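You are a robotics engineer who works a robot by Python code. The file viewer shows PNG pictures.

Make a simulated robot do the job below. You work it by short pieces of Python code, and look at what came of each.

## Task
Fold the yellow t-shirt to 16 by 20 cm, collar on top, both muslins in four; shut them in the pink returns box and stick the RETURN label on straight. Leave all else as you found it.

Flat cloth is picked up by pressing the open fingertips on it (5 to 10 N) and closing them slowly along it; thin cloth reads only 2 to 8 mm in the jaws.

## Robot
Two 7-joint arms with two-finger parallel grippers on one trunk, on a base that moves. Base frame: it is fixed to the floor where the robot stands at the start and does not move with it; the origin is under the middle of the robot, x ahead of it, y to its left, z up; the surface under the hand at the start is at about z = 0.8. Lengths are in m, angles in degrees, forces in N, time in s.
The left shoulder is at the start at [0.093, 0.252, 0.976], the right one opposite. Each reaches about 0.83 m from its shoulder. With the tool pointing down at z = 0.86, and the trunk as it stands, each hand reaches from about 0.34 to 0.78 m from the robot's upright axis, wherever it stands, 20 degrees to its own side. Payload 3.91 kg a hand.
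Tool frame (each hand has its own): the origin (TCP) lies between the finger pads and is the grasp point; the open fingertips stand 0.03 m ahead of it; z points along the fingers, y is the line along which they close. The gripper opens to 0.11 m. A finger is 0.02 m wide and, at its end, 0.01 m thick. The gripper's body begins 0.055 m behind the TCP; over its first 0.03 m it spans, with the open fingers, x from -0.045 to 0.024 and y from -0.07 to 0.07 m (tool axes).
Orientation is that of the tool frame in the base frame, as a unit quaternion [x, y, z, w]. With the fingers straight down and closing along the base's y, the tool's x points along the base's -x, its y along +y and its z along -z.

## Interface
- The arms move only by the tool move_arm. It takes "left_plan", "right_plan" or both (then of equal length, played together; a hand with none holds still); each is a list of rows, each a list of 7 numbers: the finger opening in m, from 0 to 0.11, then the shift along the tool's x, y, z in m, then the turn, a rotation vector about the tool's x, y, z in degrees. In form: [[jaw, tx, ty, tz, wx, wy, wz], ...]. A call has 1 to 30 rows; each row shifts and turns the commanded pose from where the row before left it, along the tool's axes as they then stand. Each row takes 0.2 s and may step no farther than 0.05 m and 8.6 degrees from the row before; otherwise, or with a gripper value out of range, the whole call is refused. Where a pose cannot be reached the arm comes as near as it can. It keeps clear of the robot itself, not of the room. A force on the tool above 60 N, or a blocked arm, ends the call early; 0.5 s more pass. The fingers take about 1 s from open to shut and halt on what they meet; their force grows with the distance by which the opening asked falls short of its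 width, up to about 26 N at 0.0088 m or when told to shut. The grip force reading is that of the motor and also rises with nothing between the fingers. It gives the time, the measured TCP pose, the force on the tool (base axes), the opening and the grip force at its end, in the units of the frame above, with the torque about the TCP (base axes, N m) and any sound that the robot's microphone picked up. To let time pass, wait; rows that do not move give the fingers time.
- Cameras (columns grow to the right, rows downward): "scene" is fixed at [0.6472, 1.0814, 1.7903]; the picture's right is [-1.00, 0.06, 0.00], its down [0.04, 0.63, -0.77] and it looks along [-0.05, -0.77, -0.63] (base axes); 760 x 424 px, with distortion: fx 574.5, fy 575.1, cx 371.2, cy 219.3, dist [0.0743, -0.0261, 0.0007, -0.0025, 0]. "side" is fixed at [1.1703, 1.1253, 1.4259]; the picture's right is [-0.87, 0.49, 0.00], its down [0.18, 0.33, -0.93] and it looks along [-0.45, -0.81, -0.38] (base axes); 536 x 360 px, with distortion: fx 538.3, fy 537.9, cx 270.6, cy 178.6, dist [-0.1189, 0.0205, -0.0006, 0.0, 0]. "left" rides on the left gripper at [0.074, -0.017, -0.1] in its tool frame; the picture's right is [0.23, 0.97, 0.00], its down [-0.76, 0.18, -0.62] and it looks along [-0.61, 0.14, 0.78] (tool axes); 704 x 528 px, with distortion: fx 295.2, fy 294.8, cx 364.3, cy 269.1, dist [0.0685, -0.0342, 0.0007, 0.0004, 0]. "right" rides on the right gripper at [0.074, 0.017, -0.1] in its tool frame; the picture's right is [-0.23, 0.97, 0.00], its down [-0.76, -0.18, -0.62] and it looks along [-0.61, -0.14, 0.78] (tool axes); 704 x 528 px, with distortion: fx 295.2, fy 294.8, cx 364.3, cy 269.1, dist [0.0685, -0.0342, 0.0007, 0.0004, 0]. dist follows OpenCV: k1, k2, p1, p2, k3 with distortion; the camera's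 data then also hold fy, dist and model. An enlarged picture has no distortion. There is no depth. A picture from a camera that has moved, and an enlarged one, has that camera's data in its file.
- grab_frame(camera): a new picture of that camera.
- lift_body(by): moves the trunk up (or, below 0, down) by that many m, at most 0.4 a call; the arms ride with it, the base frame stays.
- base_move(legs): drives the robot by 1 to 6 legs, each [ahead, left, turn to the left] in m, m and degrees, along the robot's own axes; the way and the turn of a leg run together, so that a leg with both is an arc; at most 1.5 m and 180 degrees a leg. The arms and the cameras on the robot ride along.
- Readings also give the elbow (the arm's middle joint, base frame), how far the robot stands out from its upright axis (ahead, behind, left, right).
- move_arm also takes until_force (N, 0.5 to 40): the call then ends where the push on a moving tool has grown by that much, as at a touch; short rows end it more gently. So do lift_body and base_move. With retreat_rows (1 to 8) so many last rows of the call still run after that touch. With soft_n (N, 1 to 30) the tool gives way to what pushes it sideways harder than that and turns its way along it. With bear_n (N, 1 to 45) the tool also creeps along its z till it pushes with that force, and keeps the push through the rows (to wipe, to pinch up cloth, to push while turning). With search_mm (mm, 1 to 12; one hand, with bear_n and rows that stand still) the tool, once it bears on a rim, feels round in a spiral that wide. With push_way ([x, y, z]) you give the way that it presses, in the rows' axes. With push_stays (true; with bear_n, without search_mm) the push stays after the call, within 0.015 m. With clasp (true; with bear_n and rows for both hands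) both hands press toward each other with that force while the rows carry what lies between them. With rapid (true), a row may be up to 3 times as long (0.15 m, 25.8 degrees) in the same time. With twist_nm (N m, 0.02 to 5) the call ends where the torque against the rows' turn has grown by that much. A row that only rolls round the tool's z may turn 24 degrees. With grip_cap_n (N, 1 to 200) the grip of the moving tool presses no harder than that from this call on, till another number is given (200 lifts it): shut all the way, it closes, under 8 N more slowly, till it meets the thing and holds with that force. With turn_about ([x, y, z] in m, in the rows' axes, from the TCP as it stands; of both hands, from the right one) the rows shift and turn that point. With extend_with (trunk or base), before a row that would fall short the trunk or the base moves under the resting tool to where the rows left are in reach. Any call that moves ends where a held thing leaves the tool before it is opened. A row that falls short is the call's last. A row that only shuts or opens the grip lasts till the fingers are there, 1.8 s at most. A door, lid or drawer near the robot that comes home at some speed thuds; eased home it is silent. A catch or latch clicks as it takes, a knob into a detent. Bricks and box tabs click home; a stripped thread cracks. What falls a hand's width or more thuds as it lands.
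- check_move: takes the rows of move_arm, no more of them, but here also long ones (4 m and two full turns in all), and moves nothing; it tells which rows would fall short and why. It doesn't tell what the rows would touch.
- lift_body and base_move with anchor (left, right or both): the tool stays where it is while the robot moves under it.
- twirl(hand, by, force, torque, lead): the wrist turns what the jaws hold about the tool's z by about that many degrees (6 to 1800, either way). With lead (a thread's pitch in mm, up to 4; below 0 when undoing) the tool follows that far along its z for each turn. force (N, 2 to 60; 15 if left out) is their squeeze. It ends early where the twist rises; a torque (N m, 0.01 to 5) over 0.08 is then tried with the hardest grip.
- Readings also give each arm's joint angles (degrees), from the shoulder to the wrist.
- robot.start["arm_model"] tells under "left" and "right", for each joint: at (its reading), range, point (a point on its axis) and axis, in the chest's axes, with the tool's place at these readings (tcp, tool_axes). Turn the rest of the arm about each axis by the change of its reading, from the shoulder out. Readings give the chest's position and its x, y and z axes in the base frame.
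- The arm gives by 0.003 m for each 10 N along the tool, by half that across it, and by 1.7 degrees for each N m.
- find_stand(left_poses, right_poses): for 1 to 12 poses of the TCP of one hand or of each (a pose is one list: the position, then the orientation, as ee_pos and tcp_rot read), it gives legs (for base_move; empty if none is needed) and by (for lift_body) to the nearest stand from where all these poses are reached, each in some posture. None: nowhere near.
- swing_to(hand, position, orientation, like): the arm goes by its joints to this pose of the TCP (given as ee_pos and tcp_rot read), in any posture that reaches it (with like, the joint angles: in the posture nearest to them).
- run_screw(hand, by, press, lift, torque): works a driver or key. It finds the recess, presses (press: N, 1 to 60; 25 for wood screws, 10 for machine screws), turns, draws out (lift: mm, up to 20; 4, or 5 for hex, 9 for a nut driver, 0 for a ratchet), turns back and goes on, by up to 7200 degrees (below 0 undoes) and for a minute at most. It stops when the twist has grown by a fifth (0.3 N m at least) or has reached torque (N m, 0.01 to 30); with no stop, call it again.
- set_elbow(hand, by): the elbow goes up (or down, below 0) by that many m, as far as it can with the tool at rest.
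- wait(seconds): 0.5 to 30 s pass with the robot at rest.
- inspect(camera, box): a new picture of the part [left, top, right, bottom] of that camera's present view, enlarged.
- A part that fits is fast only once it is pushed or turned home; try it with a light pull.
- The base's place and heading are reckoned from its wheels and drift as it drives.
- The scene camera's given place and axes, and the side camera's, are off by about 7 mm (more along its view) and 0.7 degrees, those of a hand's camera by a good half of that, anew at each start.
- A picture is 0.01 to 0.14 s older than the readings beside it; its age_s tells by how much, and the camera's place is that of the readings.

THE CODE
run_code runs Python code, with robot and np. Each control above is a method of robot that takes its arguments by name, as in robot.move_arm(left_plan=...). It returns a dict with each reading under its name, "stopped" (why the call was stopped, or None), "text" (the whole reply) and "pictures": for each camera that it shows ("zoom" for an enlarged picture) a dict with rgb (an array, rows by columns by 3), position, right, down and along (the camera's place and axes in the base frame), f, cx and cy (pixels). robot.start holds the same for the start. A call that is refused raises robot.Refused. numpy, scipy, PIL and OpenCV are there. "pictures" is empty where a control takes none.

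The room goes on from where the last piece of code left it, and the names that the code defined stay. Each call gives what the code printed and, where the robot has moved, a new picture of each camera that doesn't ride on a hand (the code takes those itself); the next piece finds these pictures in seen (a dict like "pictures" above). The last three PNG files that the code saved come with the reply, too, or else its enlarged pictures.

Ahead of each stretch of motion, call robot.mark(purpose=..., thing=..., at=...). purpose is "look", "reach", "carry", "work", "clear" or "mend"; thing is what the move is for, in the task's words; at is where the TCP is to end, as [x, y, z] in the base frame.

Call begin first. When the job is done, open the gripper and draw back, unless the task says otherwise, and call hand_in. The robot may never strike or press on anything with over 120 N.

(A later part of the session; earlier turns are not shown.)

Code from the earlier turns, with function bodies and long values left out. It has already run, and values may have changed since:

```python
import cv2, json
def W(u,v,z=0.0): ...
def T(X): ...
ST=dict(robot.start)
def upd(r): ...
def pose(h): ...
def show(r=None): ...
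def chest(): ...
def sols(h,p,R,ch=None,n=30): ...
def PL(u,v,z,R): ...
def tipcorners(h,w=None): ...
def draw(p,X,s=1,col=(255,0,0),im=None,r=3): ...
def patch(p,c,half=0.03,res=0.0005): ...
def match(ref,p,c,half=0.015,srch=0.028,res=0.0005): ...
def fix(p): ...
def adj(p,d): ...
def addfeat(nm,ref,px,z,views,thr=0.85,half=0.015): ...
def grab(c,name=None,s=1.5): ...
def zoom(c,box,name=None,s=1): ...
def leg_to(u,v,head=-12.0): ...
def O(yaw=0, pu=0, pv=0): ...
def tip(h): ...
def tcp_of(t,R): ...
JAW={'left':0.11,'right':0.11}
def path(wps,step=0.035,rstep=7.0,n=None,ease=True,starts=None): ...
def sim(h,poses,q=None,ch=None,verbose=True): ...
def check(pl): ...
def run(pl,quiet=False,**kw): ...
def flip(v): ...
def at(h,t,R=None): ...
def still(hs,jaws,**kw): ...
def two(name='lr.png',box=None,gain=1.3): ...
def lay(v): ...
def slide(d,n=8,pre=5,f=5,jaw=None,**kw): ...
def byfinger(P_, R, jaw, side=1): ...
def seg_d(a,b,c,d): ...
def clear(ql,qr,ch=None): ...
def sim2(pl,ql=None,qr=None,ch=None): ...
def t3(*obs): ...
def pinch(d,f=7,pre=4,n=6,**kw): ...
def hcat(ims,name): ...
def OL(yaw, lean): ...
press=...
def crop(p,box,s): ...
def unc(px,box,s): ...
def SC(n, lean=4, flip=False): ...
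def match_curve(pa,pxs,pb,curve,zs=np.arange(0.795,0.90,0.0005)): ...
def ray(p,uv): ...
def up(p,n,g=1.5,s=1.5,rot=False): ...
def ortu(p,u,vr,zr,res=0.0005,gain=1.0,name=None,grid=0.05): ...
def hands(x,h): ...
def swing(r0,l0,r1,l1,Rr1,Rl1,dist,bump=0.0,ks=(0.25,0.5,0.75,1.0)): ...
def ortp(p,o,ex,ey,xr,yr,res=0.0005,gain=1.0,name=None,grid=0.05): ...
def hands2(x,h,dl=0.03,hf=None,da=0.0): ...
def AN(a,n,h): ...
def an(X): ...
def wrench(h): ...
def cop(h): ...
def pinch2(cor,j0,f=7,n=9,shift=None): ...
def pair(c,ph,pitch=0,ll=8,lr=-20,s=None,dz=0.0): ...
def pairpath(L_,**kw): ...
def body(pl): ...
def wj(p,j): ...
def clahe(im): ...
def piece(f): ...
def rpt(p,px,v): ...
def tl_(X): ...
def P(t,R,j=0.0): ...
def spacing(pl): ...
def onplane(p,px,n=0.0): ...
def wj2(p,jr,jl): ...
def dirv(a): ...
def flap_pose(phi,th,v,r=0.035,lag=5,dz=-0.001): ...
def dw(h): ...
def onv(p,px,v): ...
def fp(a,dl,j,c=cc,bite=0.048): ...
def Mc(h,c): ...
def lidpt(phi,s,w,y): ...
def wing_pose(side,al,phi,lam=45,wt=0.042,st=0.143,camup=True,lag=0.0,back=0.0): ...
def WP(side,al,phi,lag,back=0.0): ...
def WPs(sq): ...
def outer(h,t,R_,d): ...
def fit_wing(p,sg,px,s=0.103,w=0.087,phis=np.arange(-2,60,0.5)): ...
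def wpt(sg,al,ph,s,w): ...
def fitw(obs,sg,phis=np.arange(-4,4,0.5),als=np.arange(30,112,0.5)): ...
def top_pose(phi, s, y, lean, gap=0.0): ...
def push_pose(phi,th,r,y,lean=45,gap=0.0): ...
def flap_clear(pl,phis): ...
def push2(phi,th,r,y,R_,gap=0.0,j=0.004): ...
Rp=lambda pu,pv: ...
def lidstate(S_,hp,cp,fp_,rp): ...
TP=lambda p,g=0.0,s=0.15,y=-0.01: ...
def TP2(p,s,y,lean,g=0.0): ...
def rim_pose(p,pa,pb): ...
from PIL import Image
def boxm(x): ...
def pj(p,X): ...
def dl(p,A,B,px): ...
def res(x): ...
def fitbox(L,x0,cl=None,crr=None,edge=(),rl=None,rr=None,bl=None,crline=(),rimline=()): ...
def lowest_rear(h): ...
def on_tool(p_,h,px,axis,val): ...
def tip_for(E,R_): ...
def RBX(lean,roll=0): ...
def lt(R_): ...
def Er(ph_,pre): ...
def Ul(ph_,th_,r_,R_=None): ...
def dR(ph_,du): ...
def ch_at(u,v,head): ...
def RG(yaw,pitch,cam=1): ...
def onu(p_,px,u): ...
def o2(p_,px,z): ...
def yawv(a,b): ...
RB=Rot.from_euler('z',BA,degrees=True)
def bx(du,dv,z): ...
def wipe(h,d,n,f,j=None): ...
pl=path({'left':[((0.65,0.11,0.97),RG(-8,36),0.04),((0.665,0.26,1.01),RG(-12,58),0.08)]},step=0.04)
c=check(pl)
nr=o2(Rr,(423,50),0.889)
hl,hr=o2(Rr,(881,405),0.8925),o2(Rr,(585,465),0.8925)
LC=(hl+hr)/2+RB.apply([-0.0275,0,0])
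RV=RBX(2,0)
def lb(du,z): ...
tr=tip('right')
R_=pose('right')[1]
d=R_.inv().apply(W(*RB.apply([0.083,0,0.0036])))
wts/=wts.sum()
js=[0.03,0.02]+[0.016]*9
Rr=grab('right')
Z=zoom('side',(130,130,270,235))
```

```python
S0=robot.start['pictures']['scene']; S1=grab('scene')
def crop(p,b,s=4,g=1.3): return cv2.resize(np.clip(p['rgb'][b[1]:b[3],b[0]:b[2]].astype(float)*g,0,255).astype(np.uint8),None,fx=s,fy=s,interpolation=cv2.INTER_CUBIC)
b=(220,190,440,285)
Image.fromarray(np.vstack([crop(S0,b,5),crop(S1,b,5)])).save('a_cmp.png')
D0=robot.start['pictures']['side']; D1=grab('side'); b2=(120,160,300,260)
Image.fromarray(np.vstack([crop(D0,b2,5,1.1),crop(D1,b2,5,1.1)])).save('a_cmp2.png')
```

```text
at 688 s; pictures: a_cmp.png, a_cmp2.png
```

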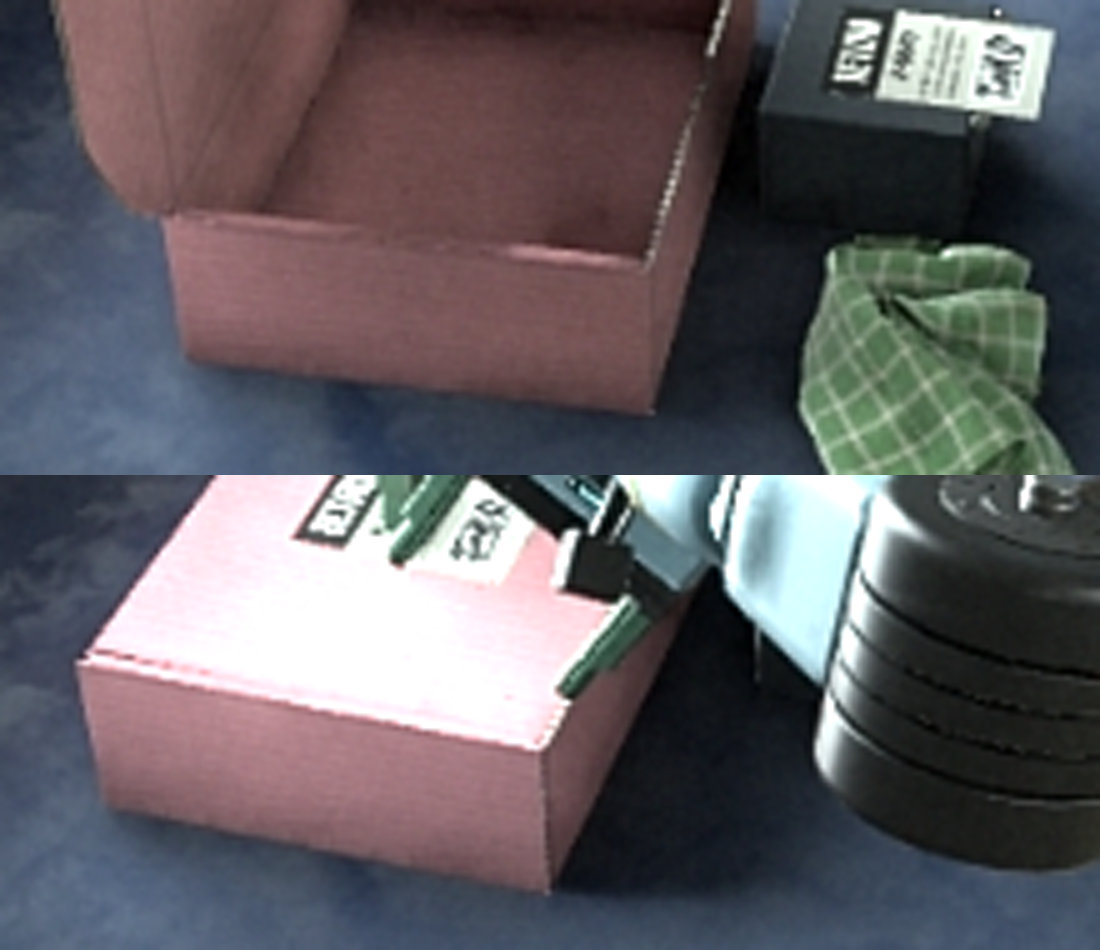

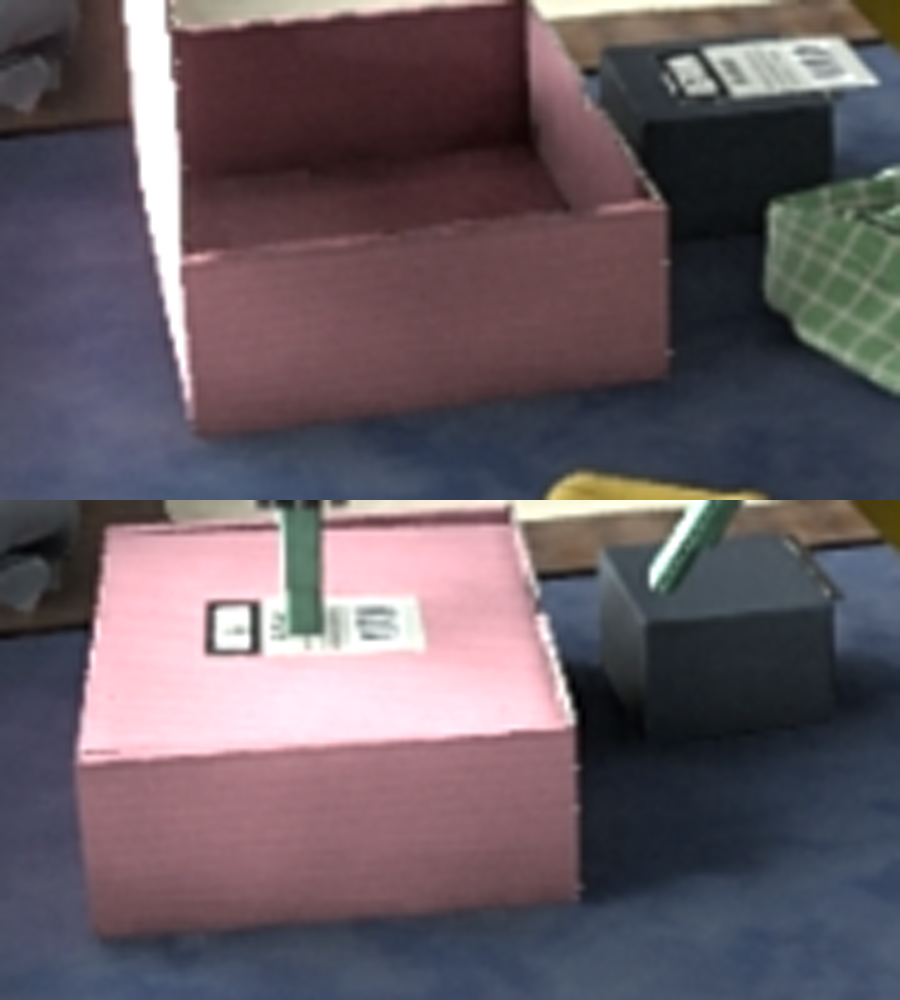

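```python
R_=pose('right')[1]; d=R_.inv().apply(W(-0.036,0.003,0)); wts=np.array([0.0,0.15,0.5,1,1,1,1,0.6,0.3]); wts/=wts.sum()
robot.mark(purpose='mend',thing='pink returns box',at=[float(x) for x in pose('right')[0]+W(-0.036,0.003,0)])
r=upd(robot.move_arm(right_plan=[[0.016,*map(float,d*w_),0,0,0] for w_ in wts],bear_n=10,push_way=[float(x) for x in R_.inv().apply([0,0,-1])])); show()
D1=grab('side'); Image.fromarray(np.vstack([crop(D0,b2,5,1.1),crop(D1,b2,5,1.1)])).save('a_cmp2.png')
```

```text
t 689.8 stopped None base [0.1672, 0.0239, -12.0]
  left tcp(uvz) [0.6485 0.2627 1.0354] tip [0.664  0.2593 1.01  ] zax [ 0.52 -0.11 -0.85] yax [ 0.83 -0.18  0.53] F [0.9 0.1 0.9] jaw 0.0803 0.0 q [147, 52, -119, 128, 73, -61, -20]
  right tcp(uvz) [0.7261 0.0436 0.9209] tip [0.7272 0.0436 0.8909] zax [ 0.04 -0.   -1.  ] yax [0.1 1.  0. ] F [ 5.5  0.2 11.8] jaw 0.0172 0.1 q [113, 9, -95, 72, 88, -84, 69]
at 690 s; pictures: scene, side, a_cmp2.png
```

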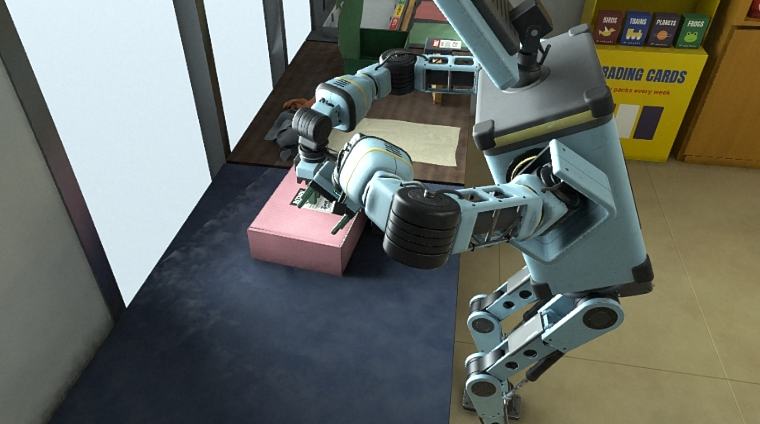

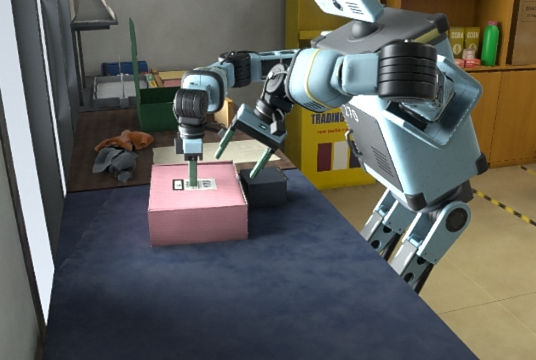

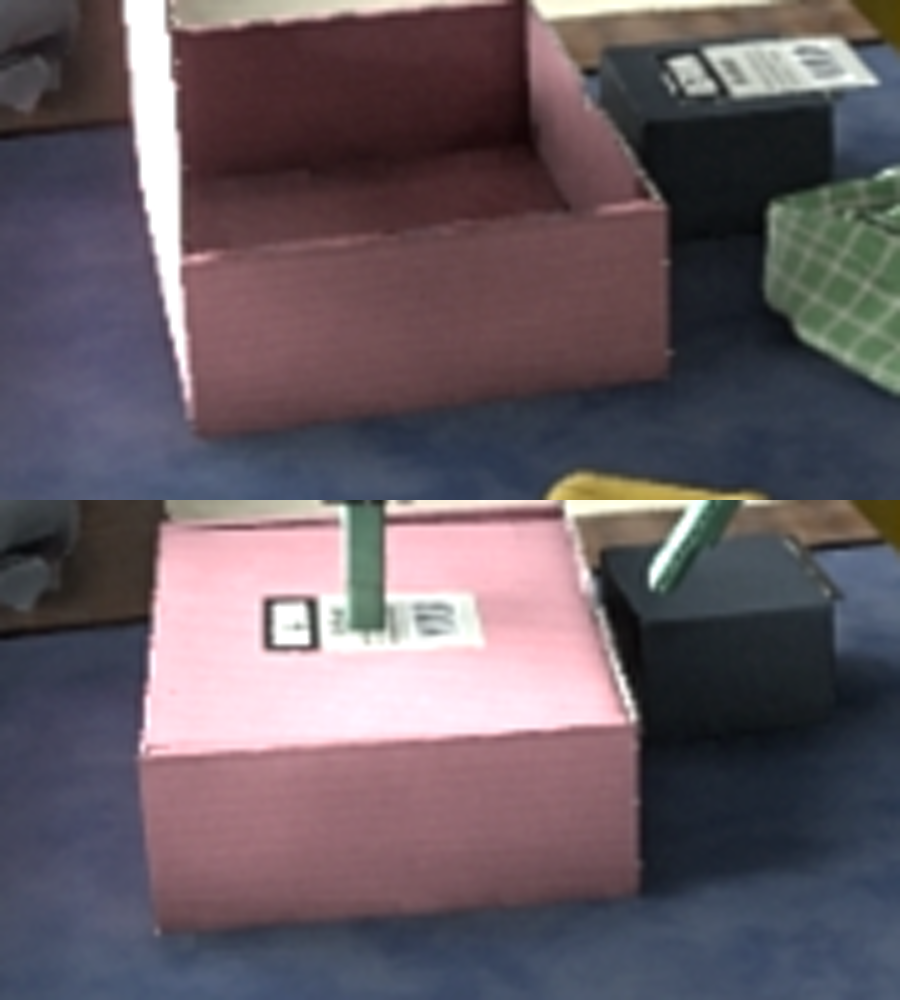

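```python
tr=tip('right')
pl=path({'right':[(tr+np.array([0.003,0,0.018]),None,0.016),((0.725,0.01,0.97),None,0.05),((0.71,-0.08,1.03),O(0,8,6),0.08)]},step=0.03); sim('right',pl['right']); c=check(pl)
assert 'every row' in c['text']
robot.mark(purpose='clear',thing='pink returns box',at=[float(x) for x in pl['right'][-1][0]+W(-0.2,0,0)])
r=run(pl,quiet=True)
Rtop=grab('right')
r=upd(robot.base_move(legs=[[-0.2,0.0,0.0]])); show()
Rr=grab('right'); L=grab('left')
Image.fromarray(np.hstack([Rtop['rgb'],L['rgb']])).save('a_hands.png')
Zs=zoom('scene',(230,145,440,285)); up(Zs,'a_zs.png',0.95,2)
Z=zoom('side',(130,145,300,255)); up(Z,'a_z.png',0.9,2)
```

```text
right maxerr 0.0000 at 4 min margin 25 at 3 qmin [113.   9. -93.  71.  88. -90.  61.] qmax [124.  34. -87.  95.  94. -85.  68.] elbow zmin 1.14
every row is in reach
>> ["right joints allow a turn about the tool's z of: [110.0, -230.0]"]
t 694.2 stopped None base [-0.0222, 0.0652, -11.9]
  left tcp(uvz) [0.4546 0.2638 1.0351] tip [0.4701 0.2604 1.0096] zax [ 0.52 -0.11 -0.85] yax [ 0.83 -0.18  0.53] F [0.9 0.2 0.9] jaw 0.0803 0.0 q [147, 52, -119, 128, 73, -62, -21]
  right tcp(uvz) [ 0.51   -0.0811  1.0548] tip [ 0.514  -0.0781  1.0252] zax [ 0.13  0.1  -0.99] yax [-0.    0.99  0.1 ] F [ 0.1 -0.4  0.7] jaw 0.0796 0.0 q [123, 34, -86, 95, 94, -89, 62]
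at 694 s; pictures: scene, side, a_hands.png, a_zs.png, a_z.png
```

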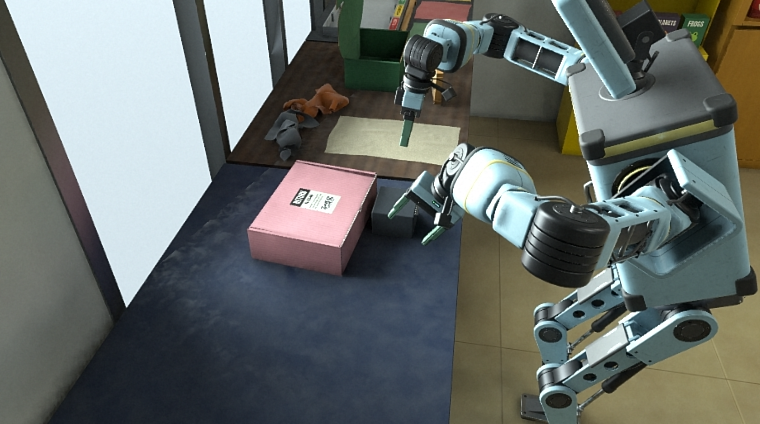

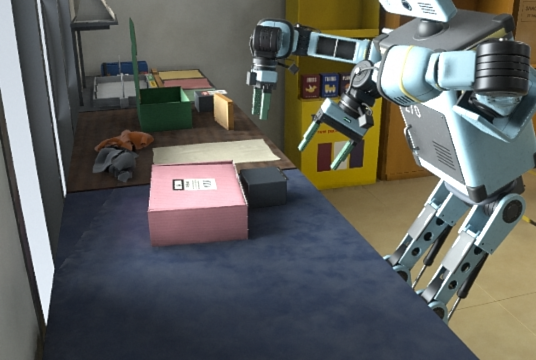

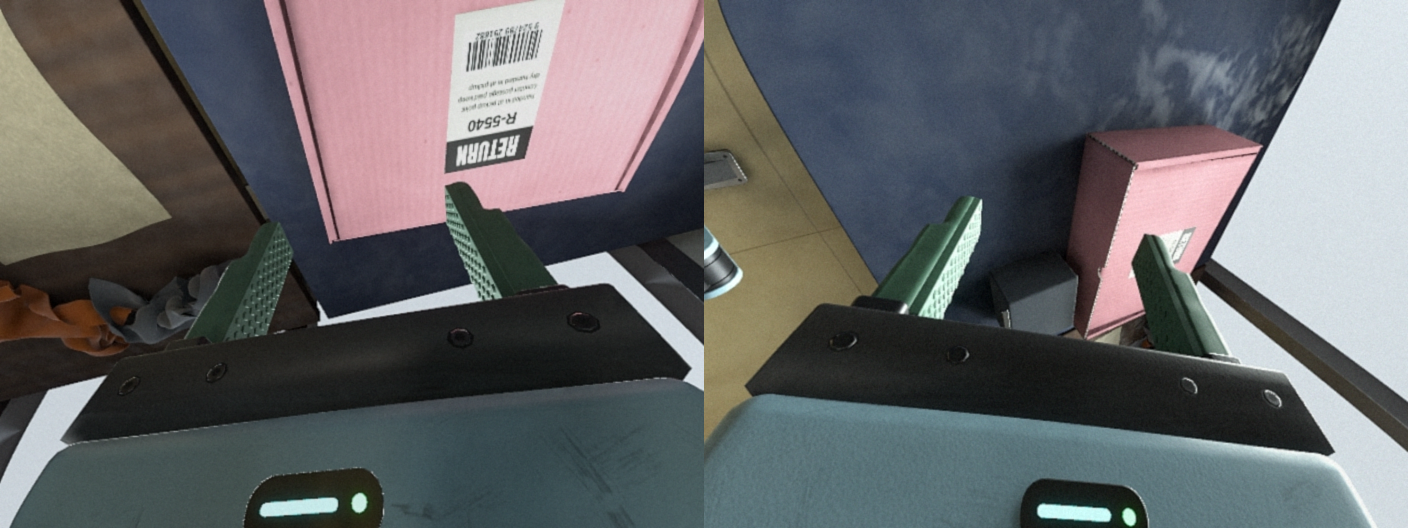

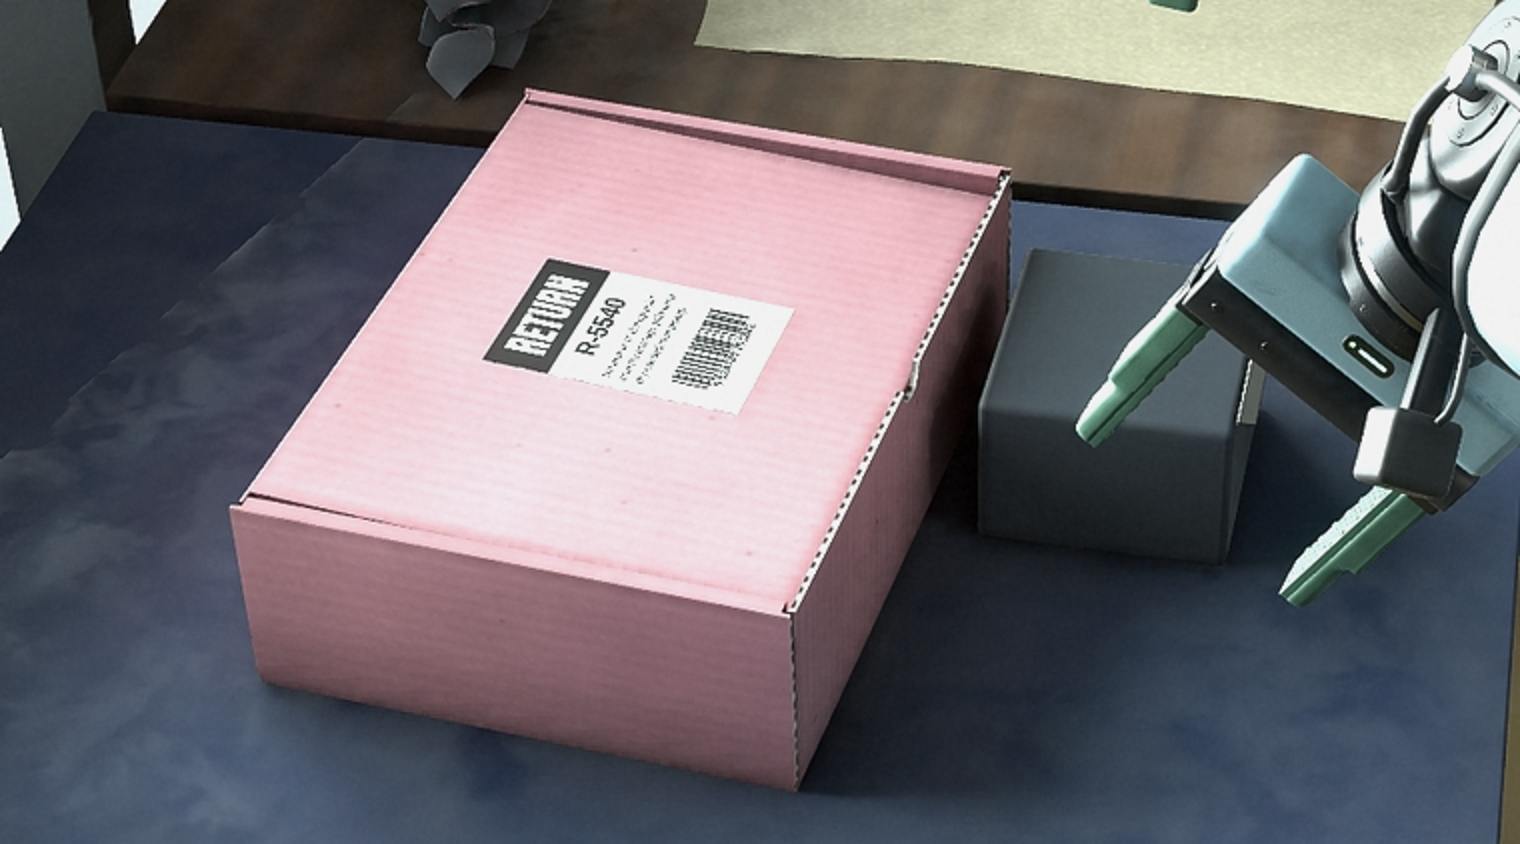

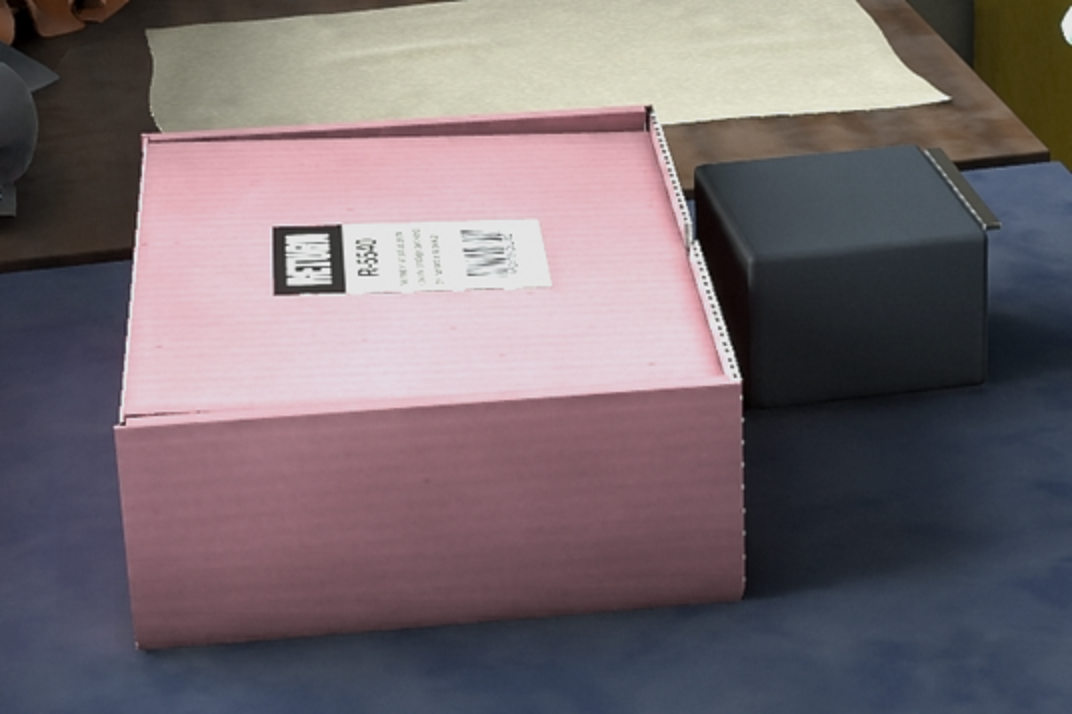

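```python
a,b=o2(Zs,(482,358),0.891),o2(Zs,(547,258),0.891); c_,d_=o2(Zs,(738,415),0.886),o2(Zs,(795,309),0.886)
e,f=o2(Zs,(231,506),0.893),o2(Zs,(526,90),0.893); g_,h_=o2(Zs,(793,615),0.893),o2(Zs,(1012,169),0.893)
print('label ends yaw %.1f %.1f  box edges yaw %.1f %.1f'%(yawv(a,b),yawv(c_,d_),yawv(e,f),yawv(g_,h_)),'label centre',((a+b+c_+d_)/4).round(3),'box centre',((e+f+g_+h_)/4).round(3))
S1=grab('scene'); D1=grab('side')
Image.fromarray(np.vstack([crop(S0,(200,0,560,200),3,1.2),crop(S1,(200,0,560,200),3,1.2)])).save('a_cmp.png')
Image.fromarray(np.vstack([crop(D0,(60,50,320,220),4,1.1),crop(D1,(60,50,320,220),4,1.1)])).save('a_cmp2.png')
```

```text
label ends yaw -7.2 -6.9  box edges yaw -7.3 -7.2 label centre [0.723 0.039 0.888] box centre [0.72  0.04  0.893]
at 694 s; pictures: a_cmp.png, a_cmp2.png
```

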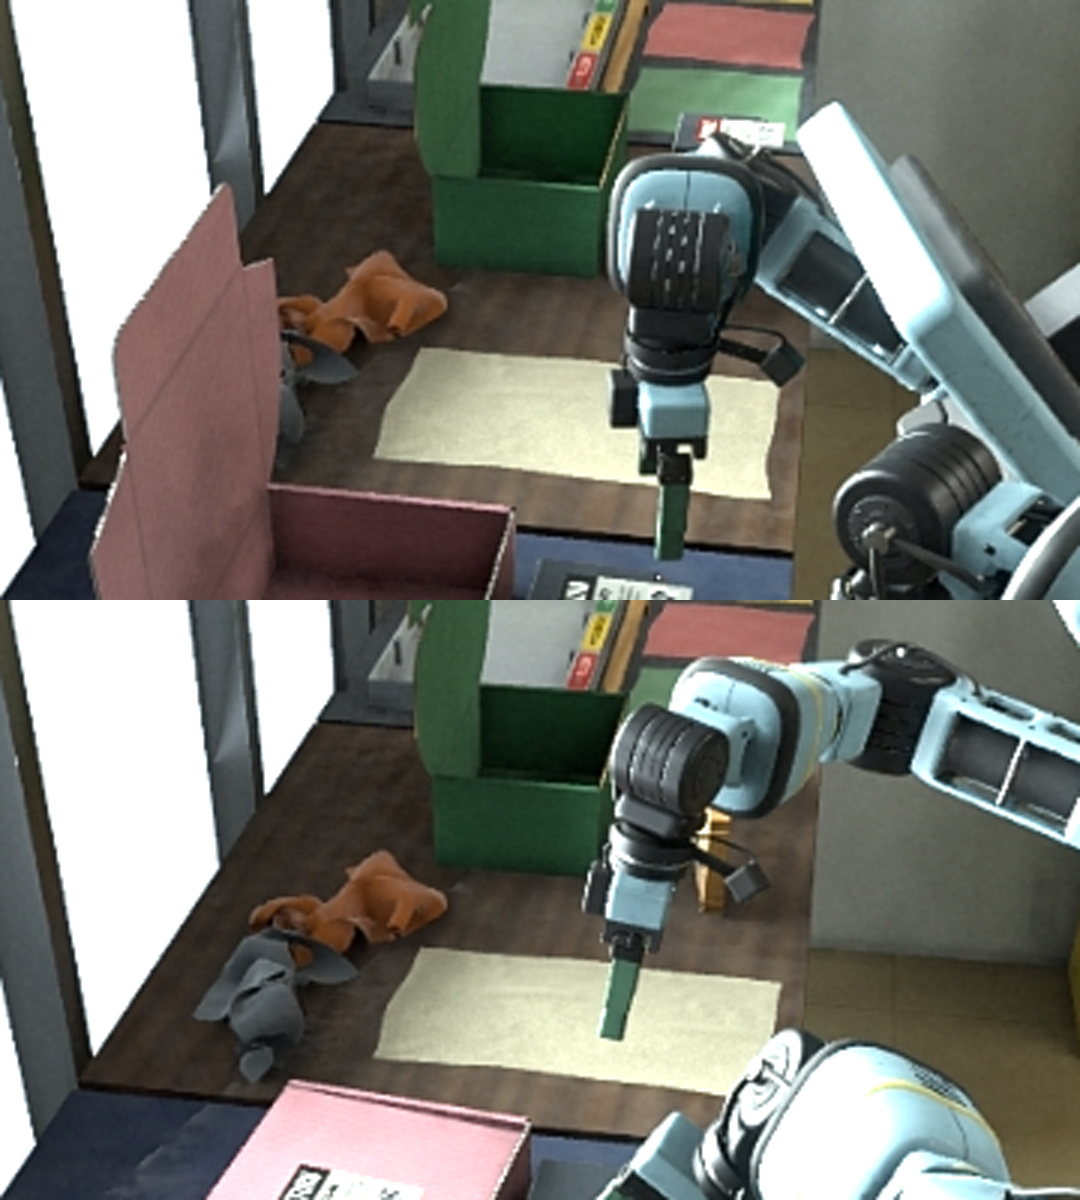

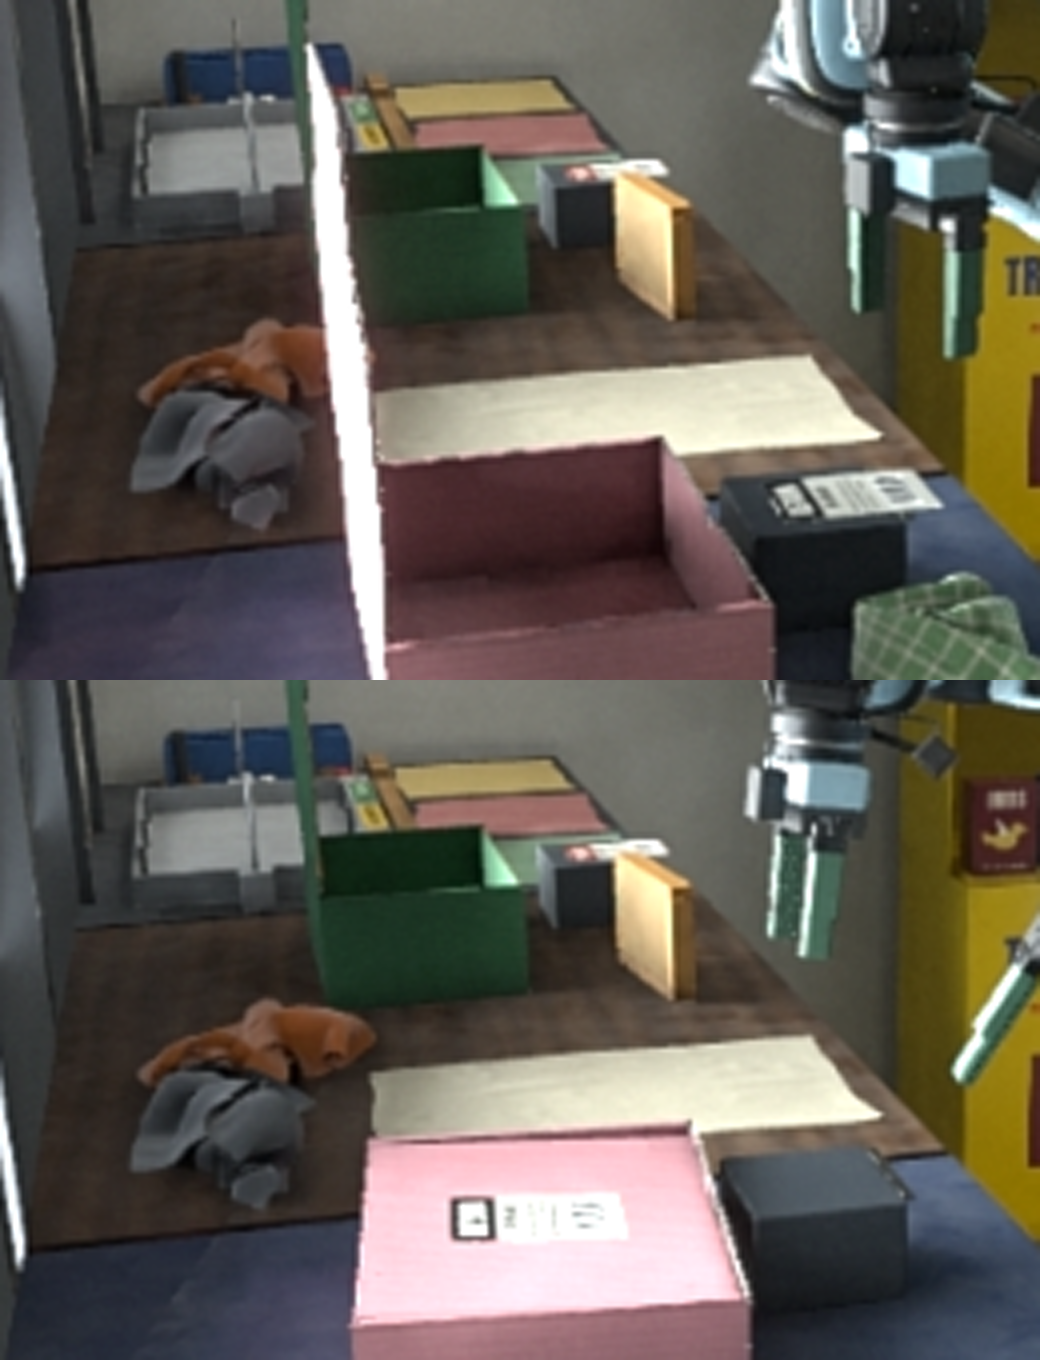

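Request:
hand_in()

```text
Handed in.
```

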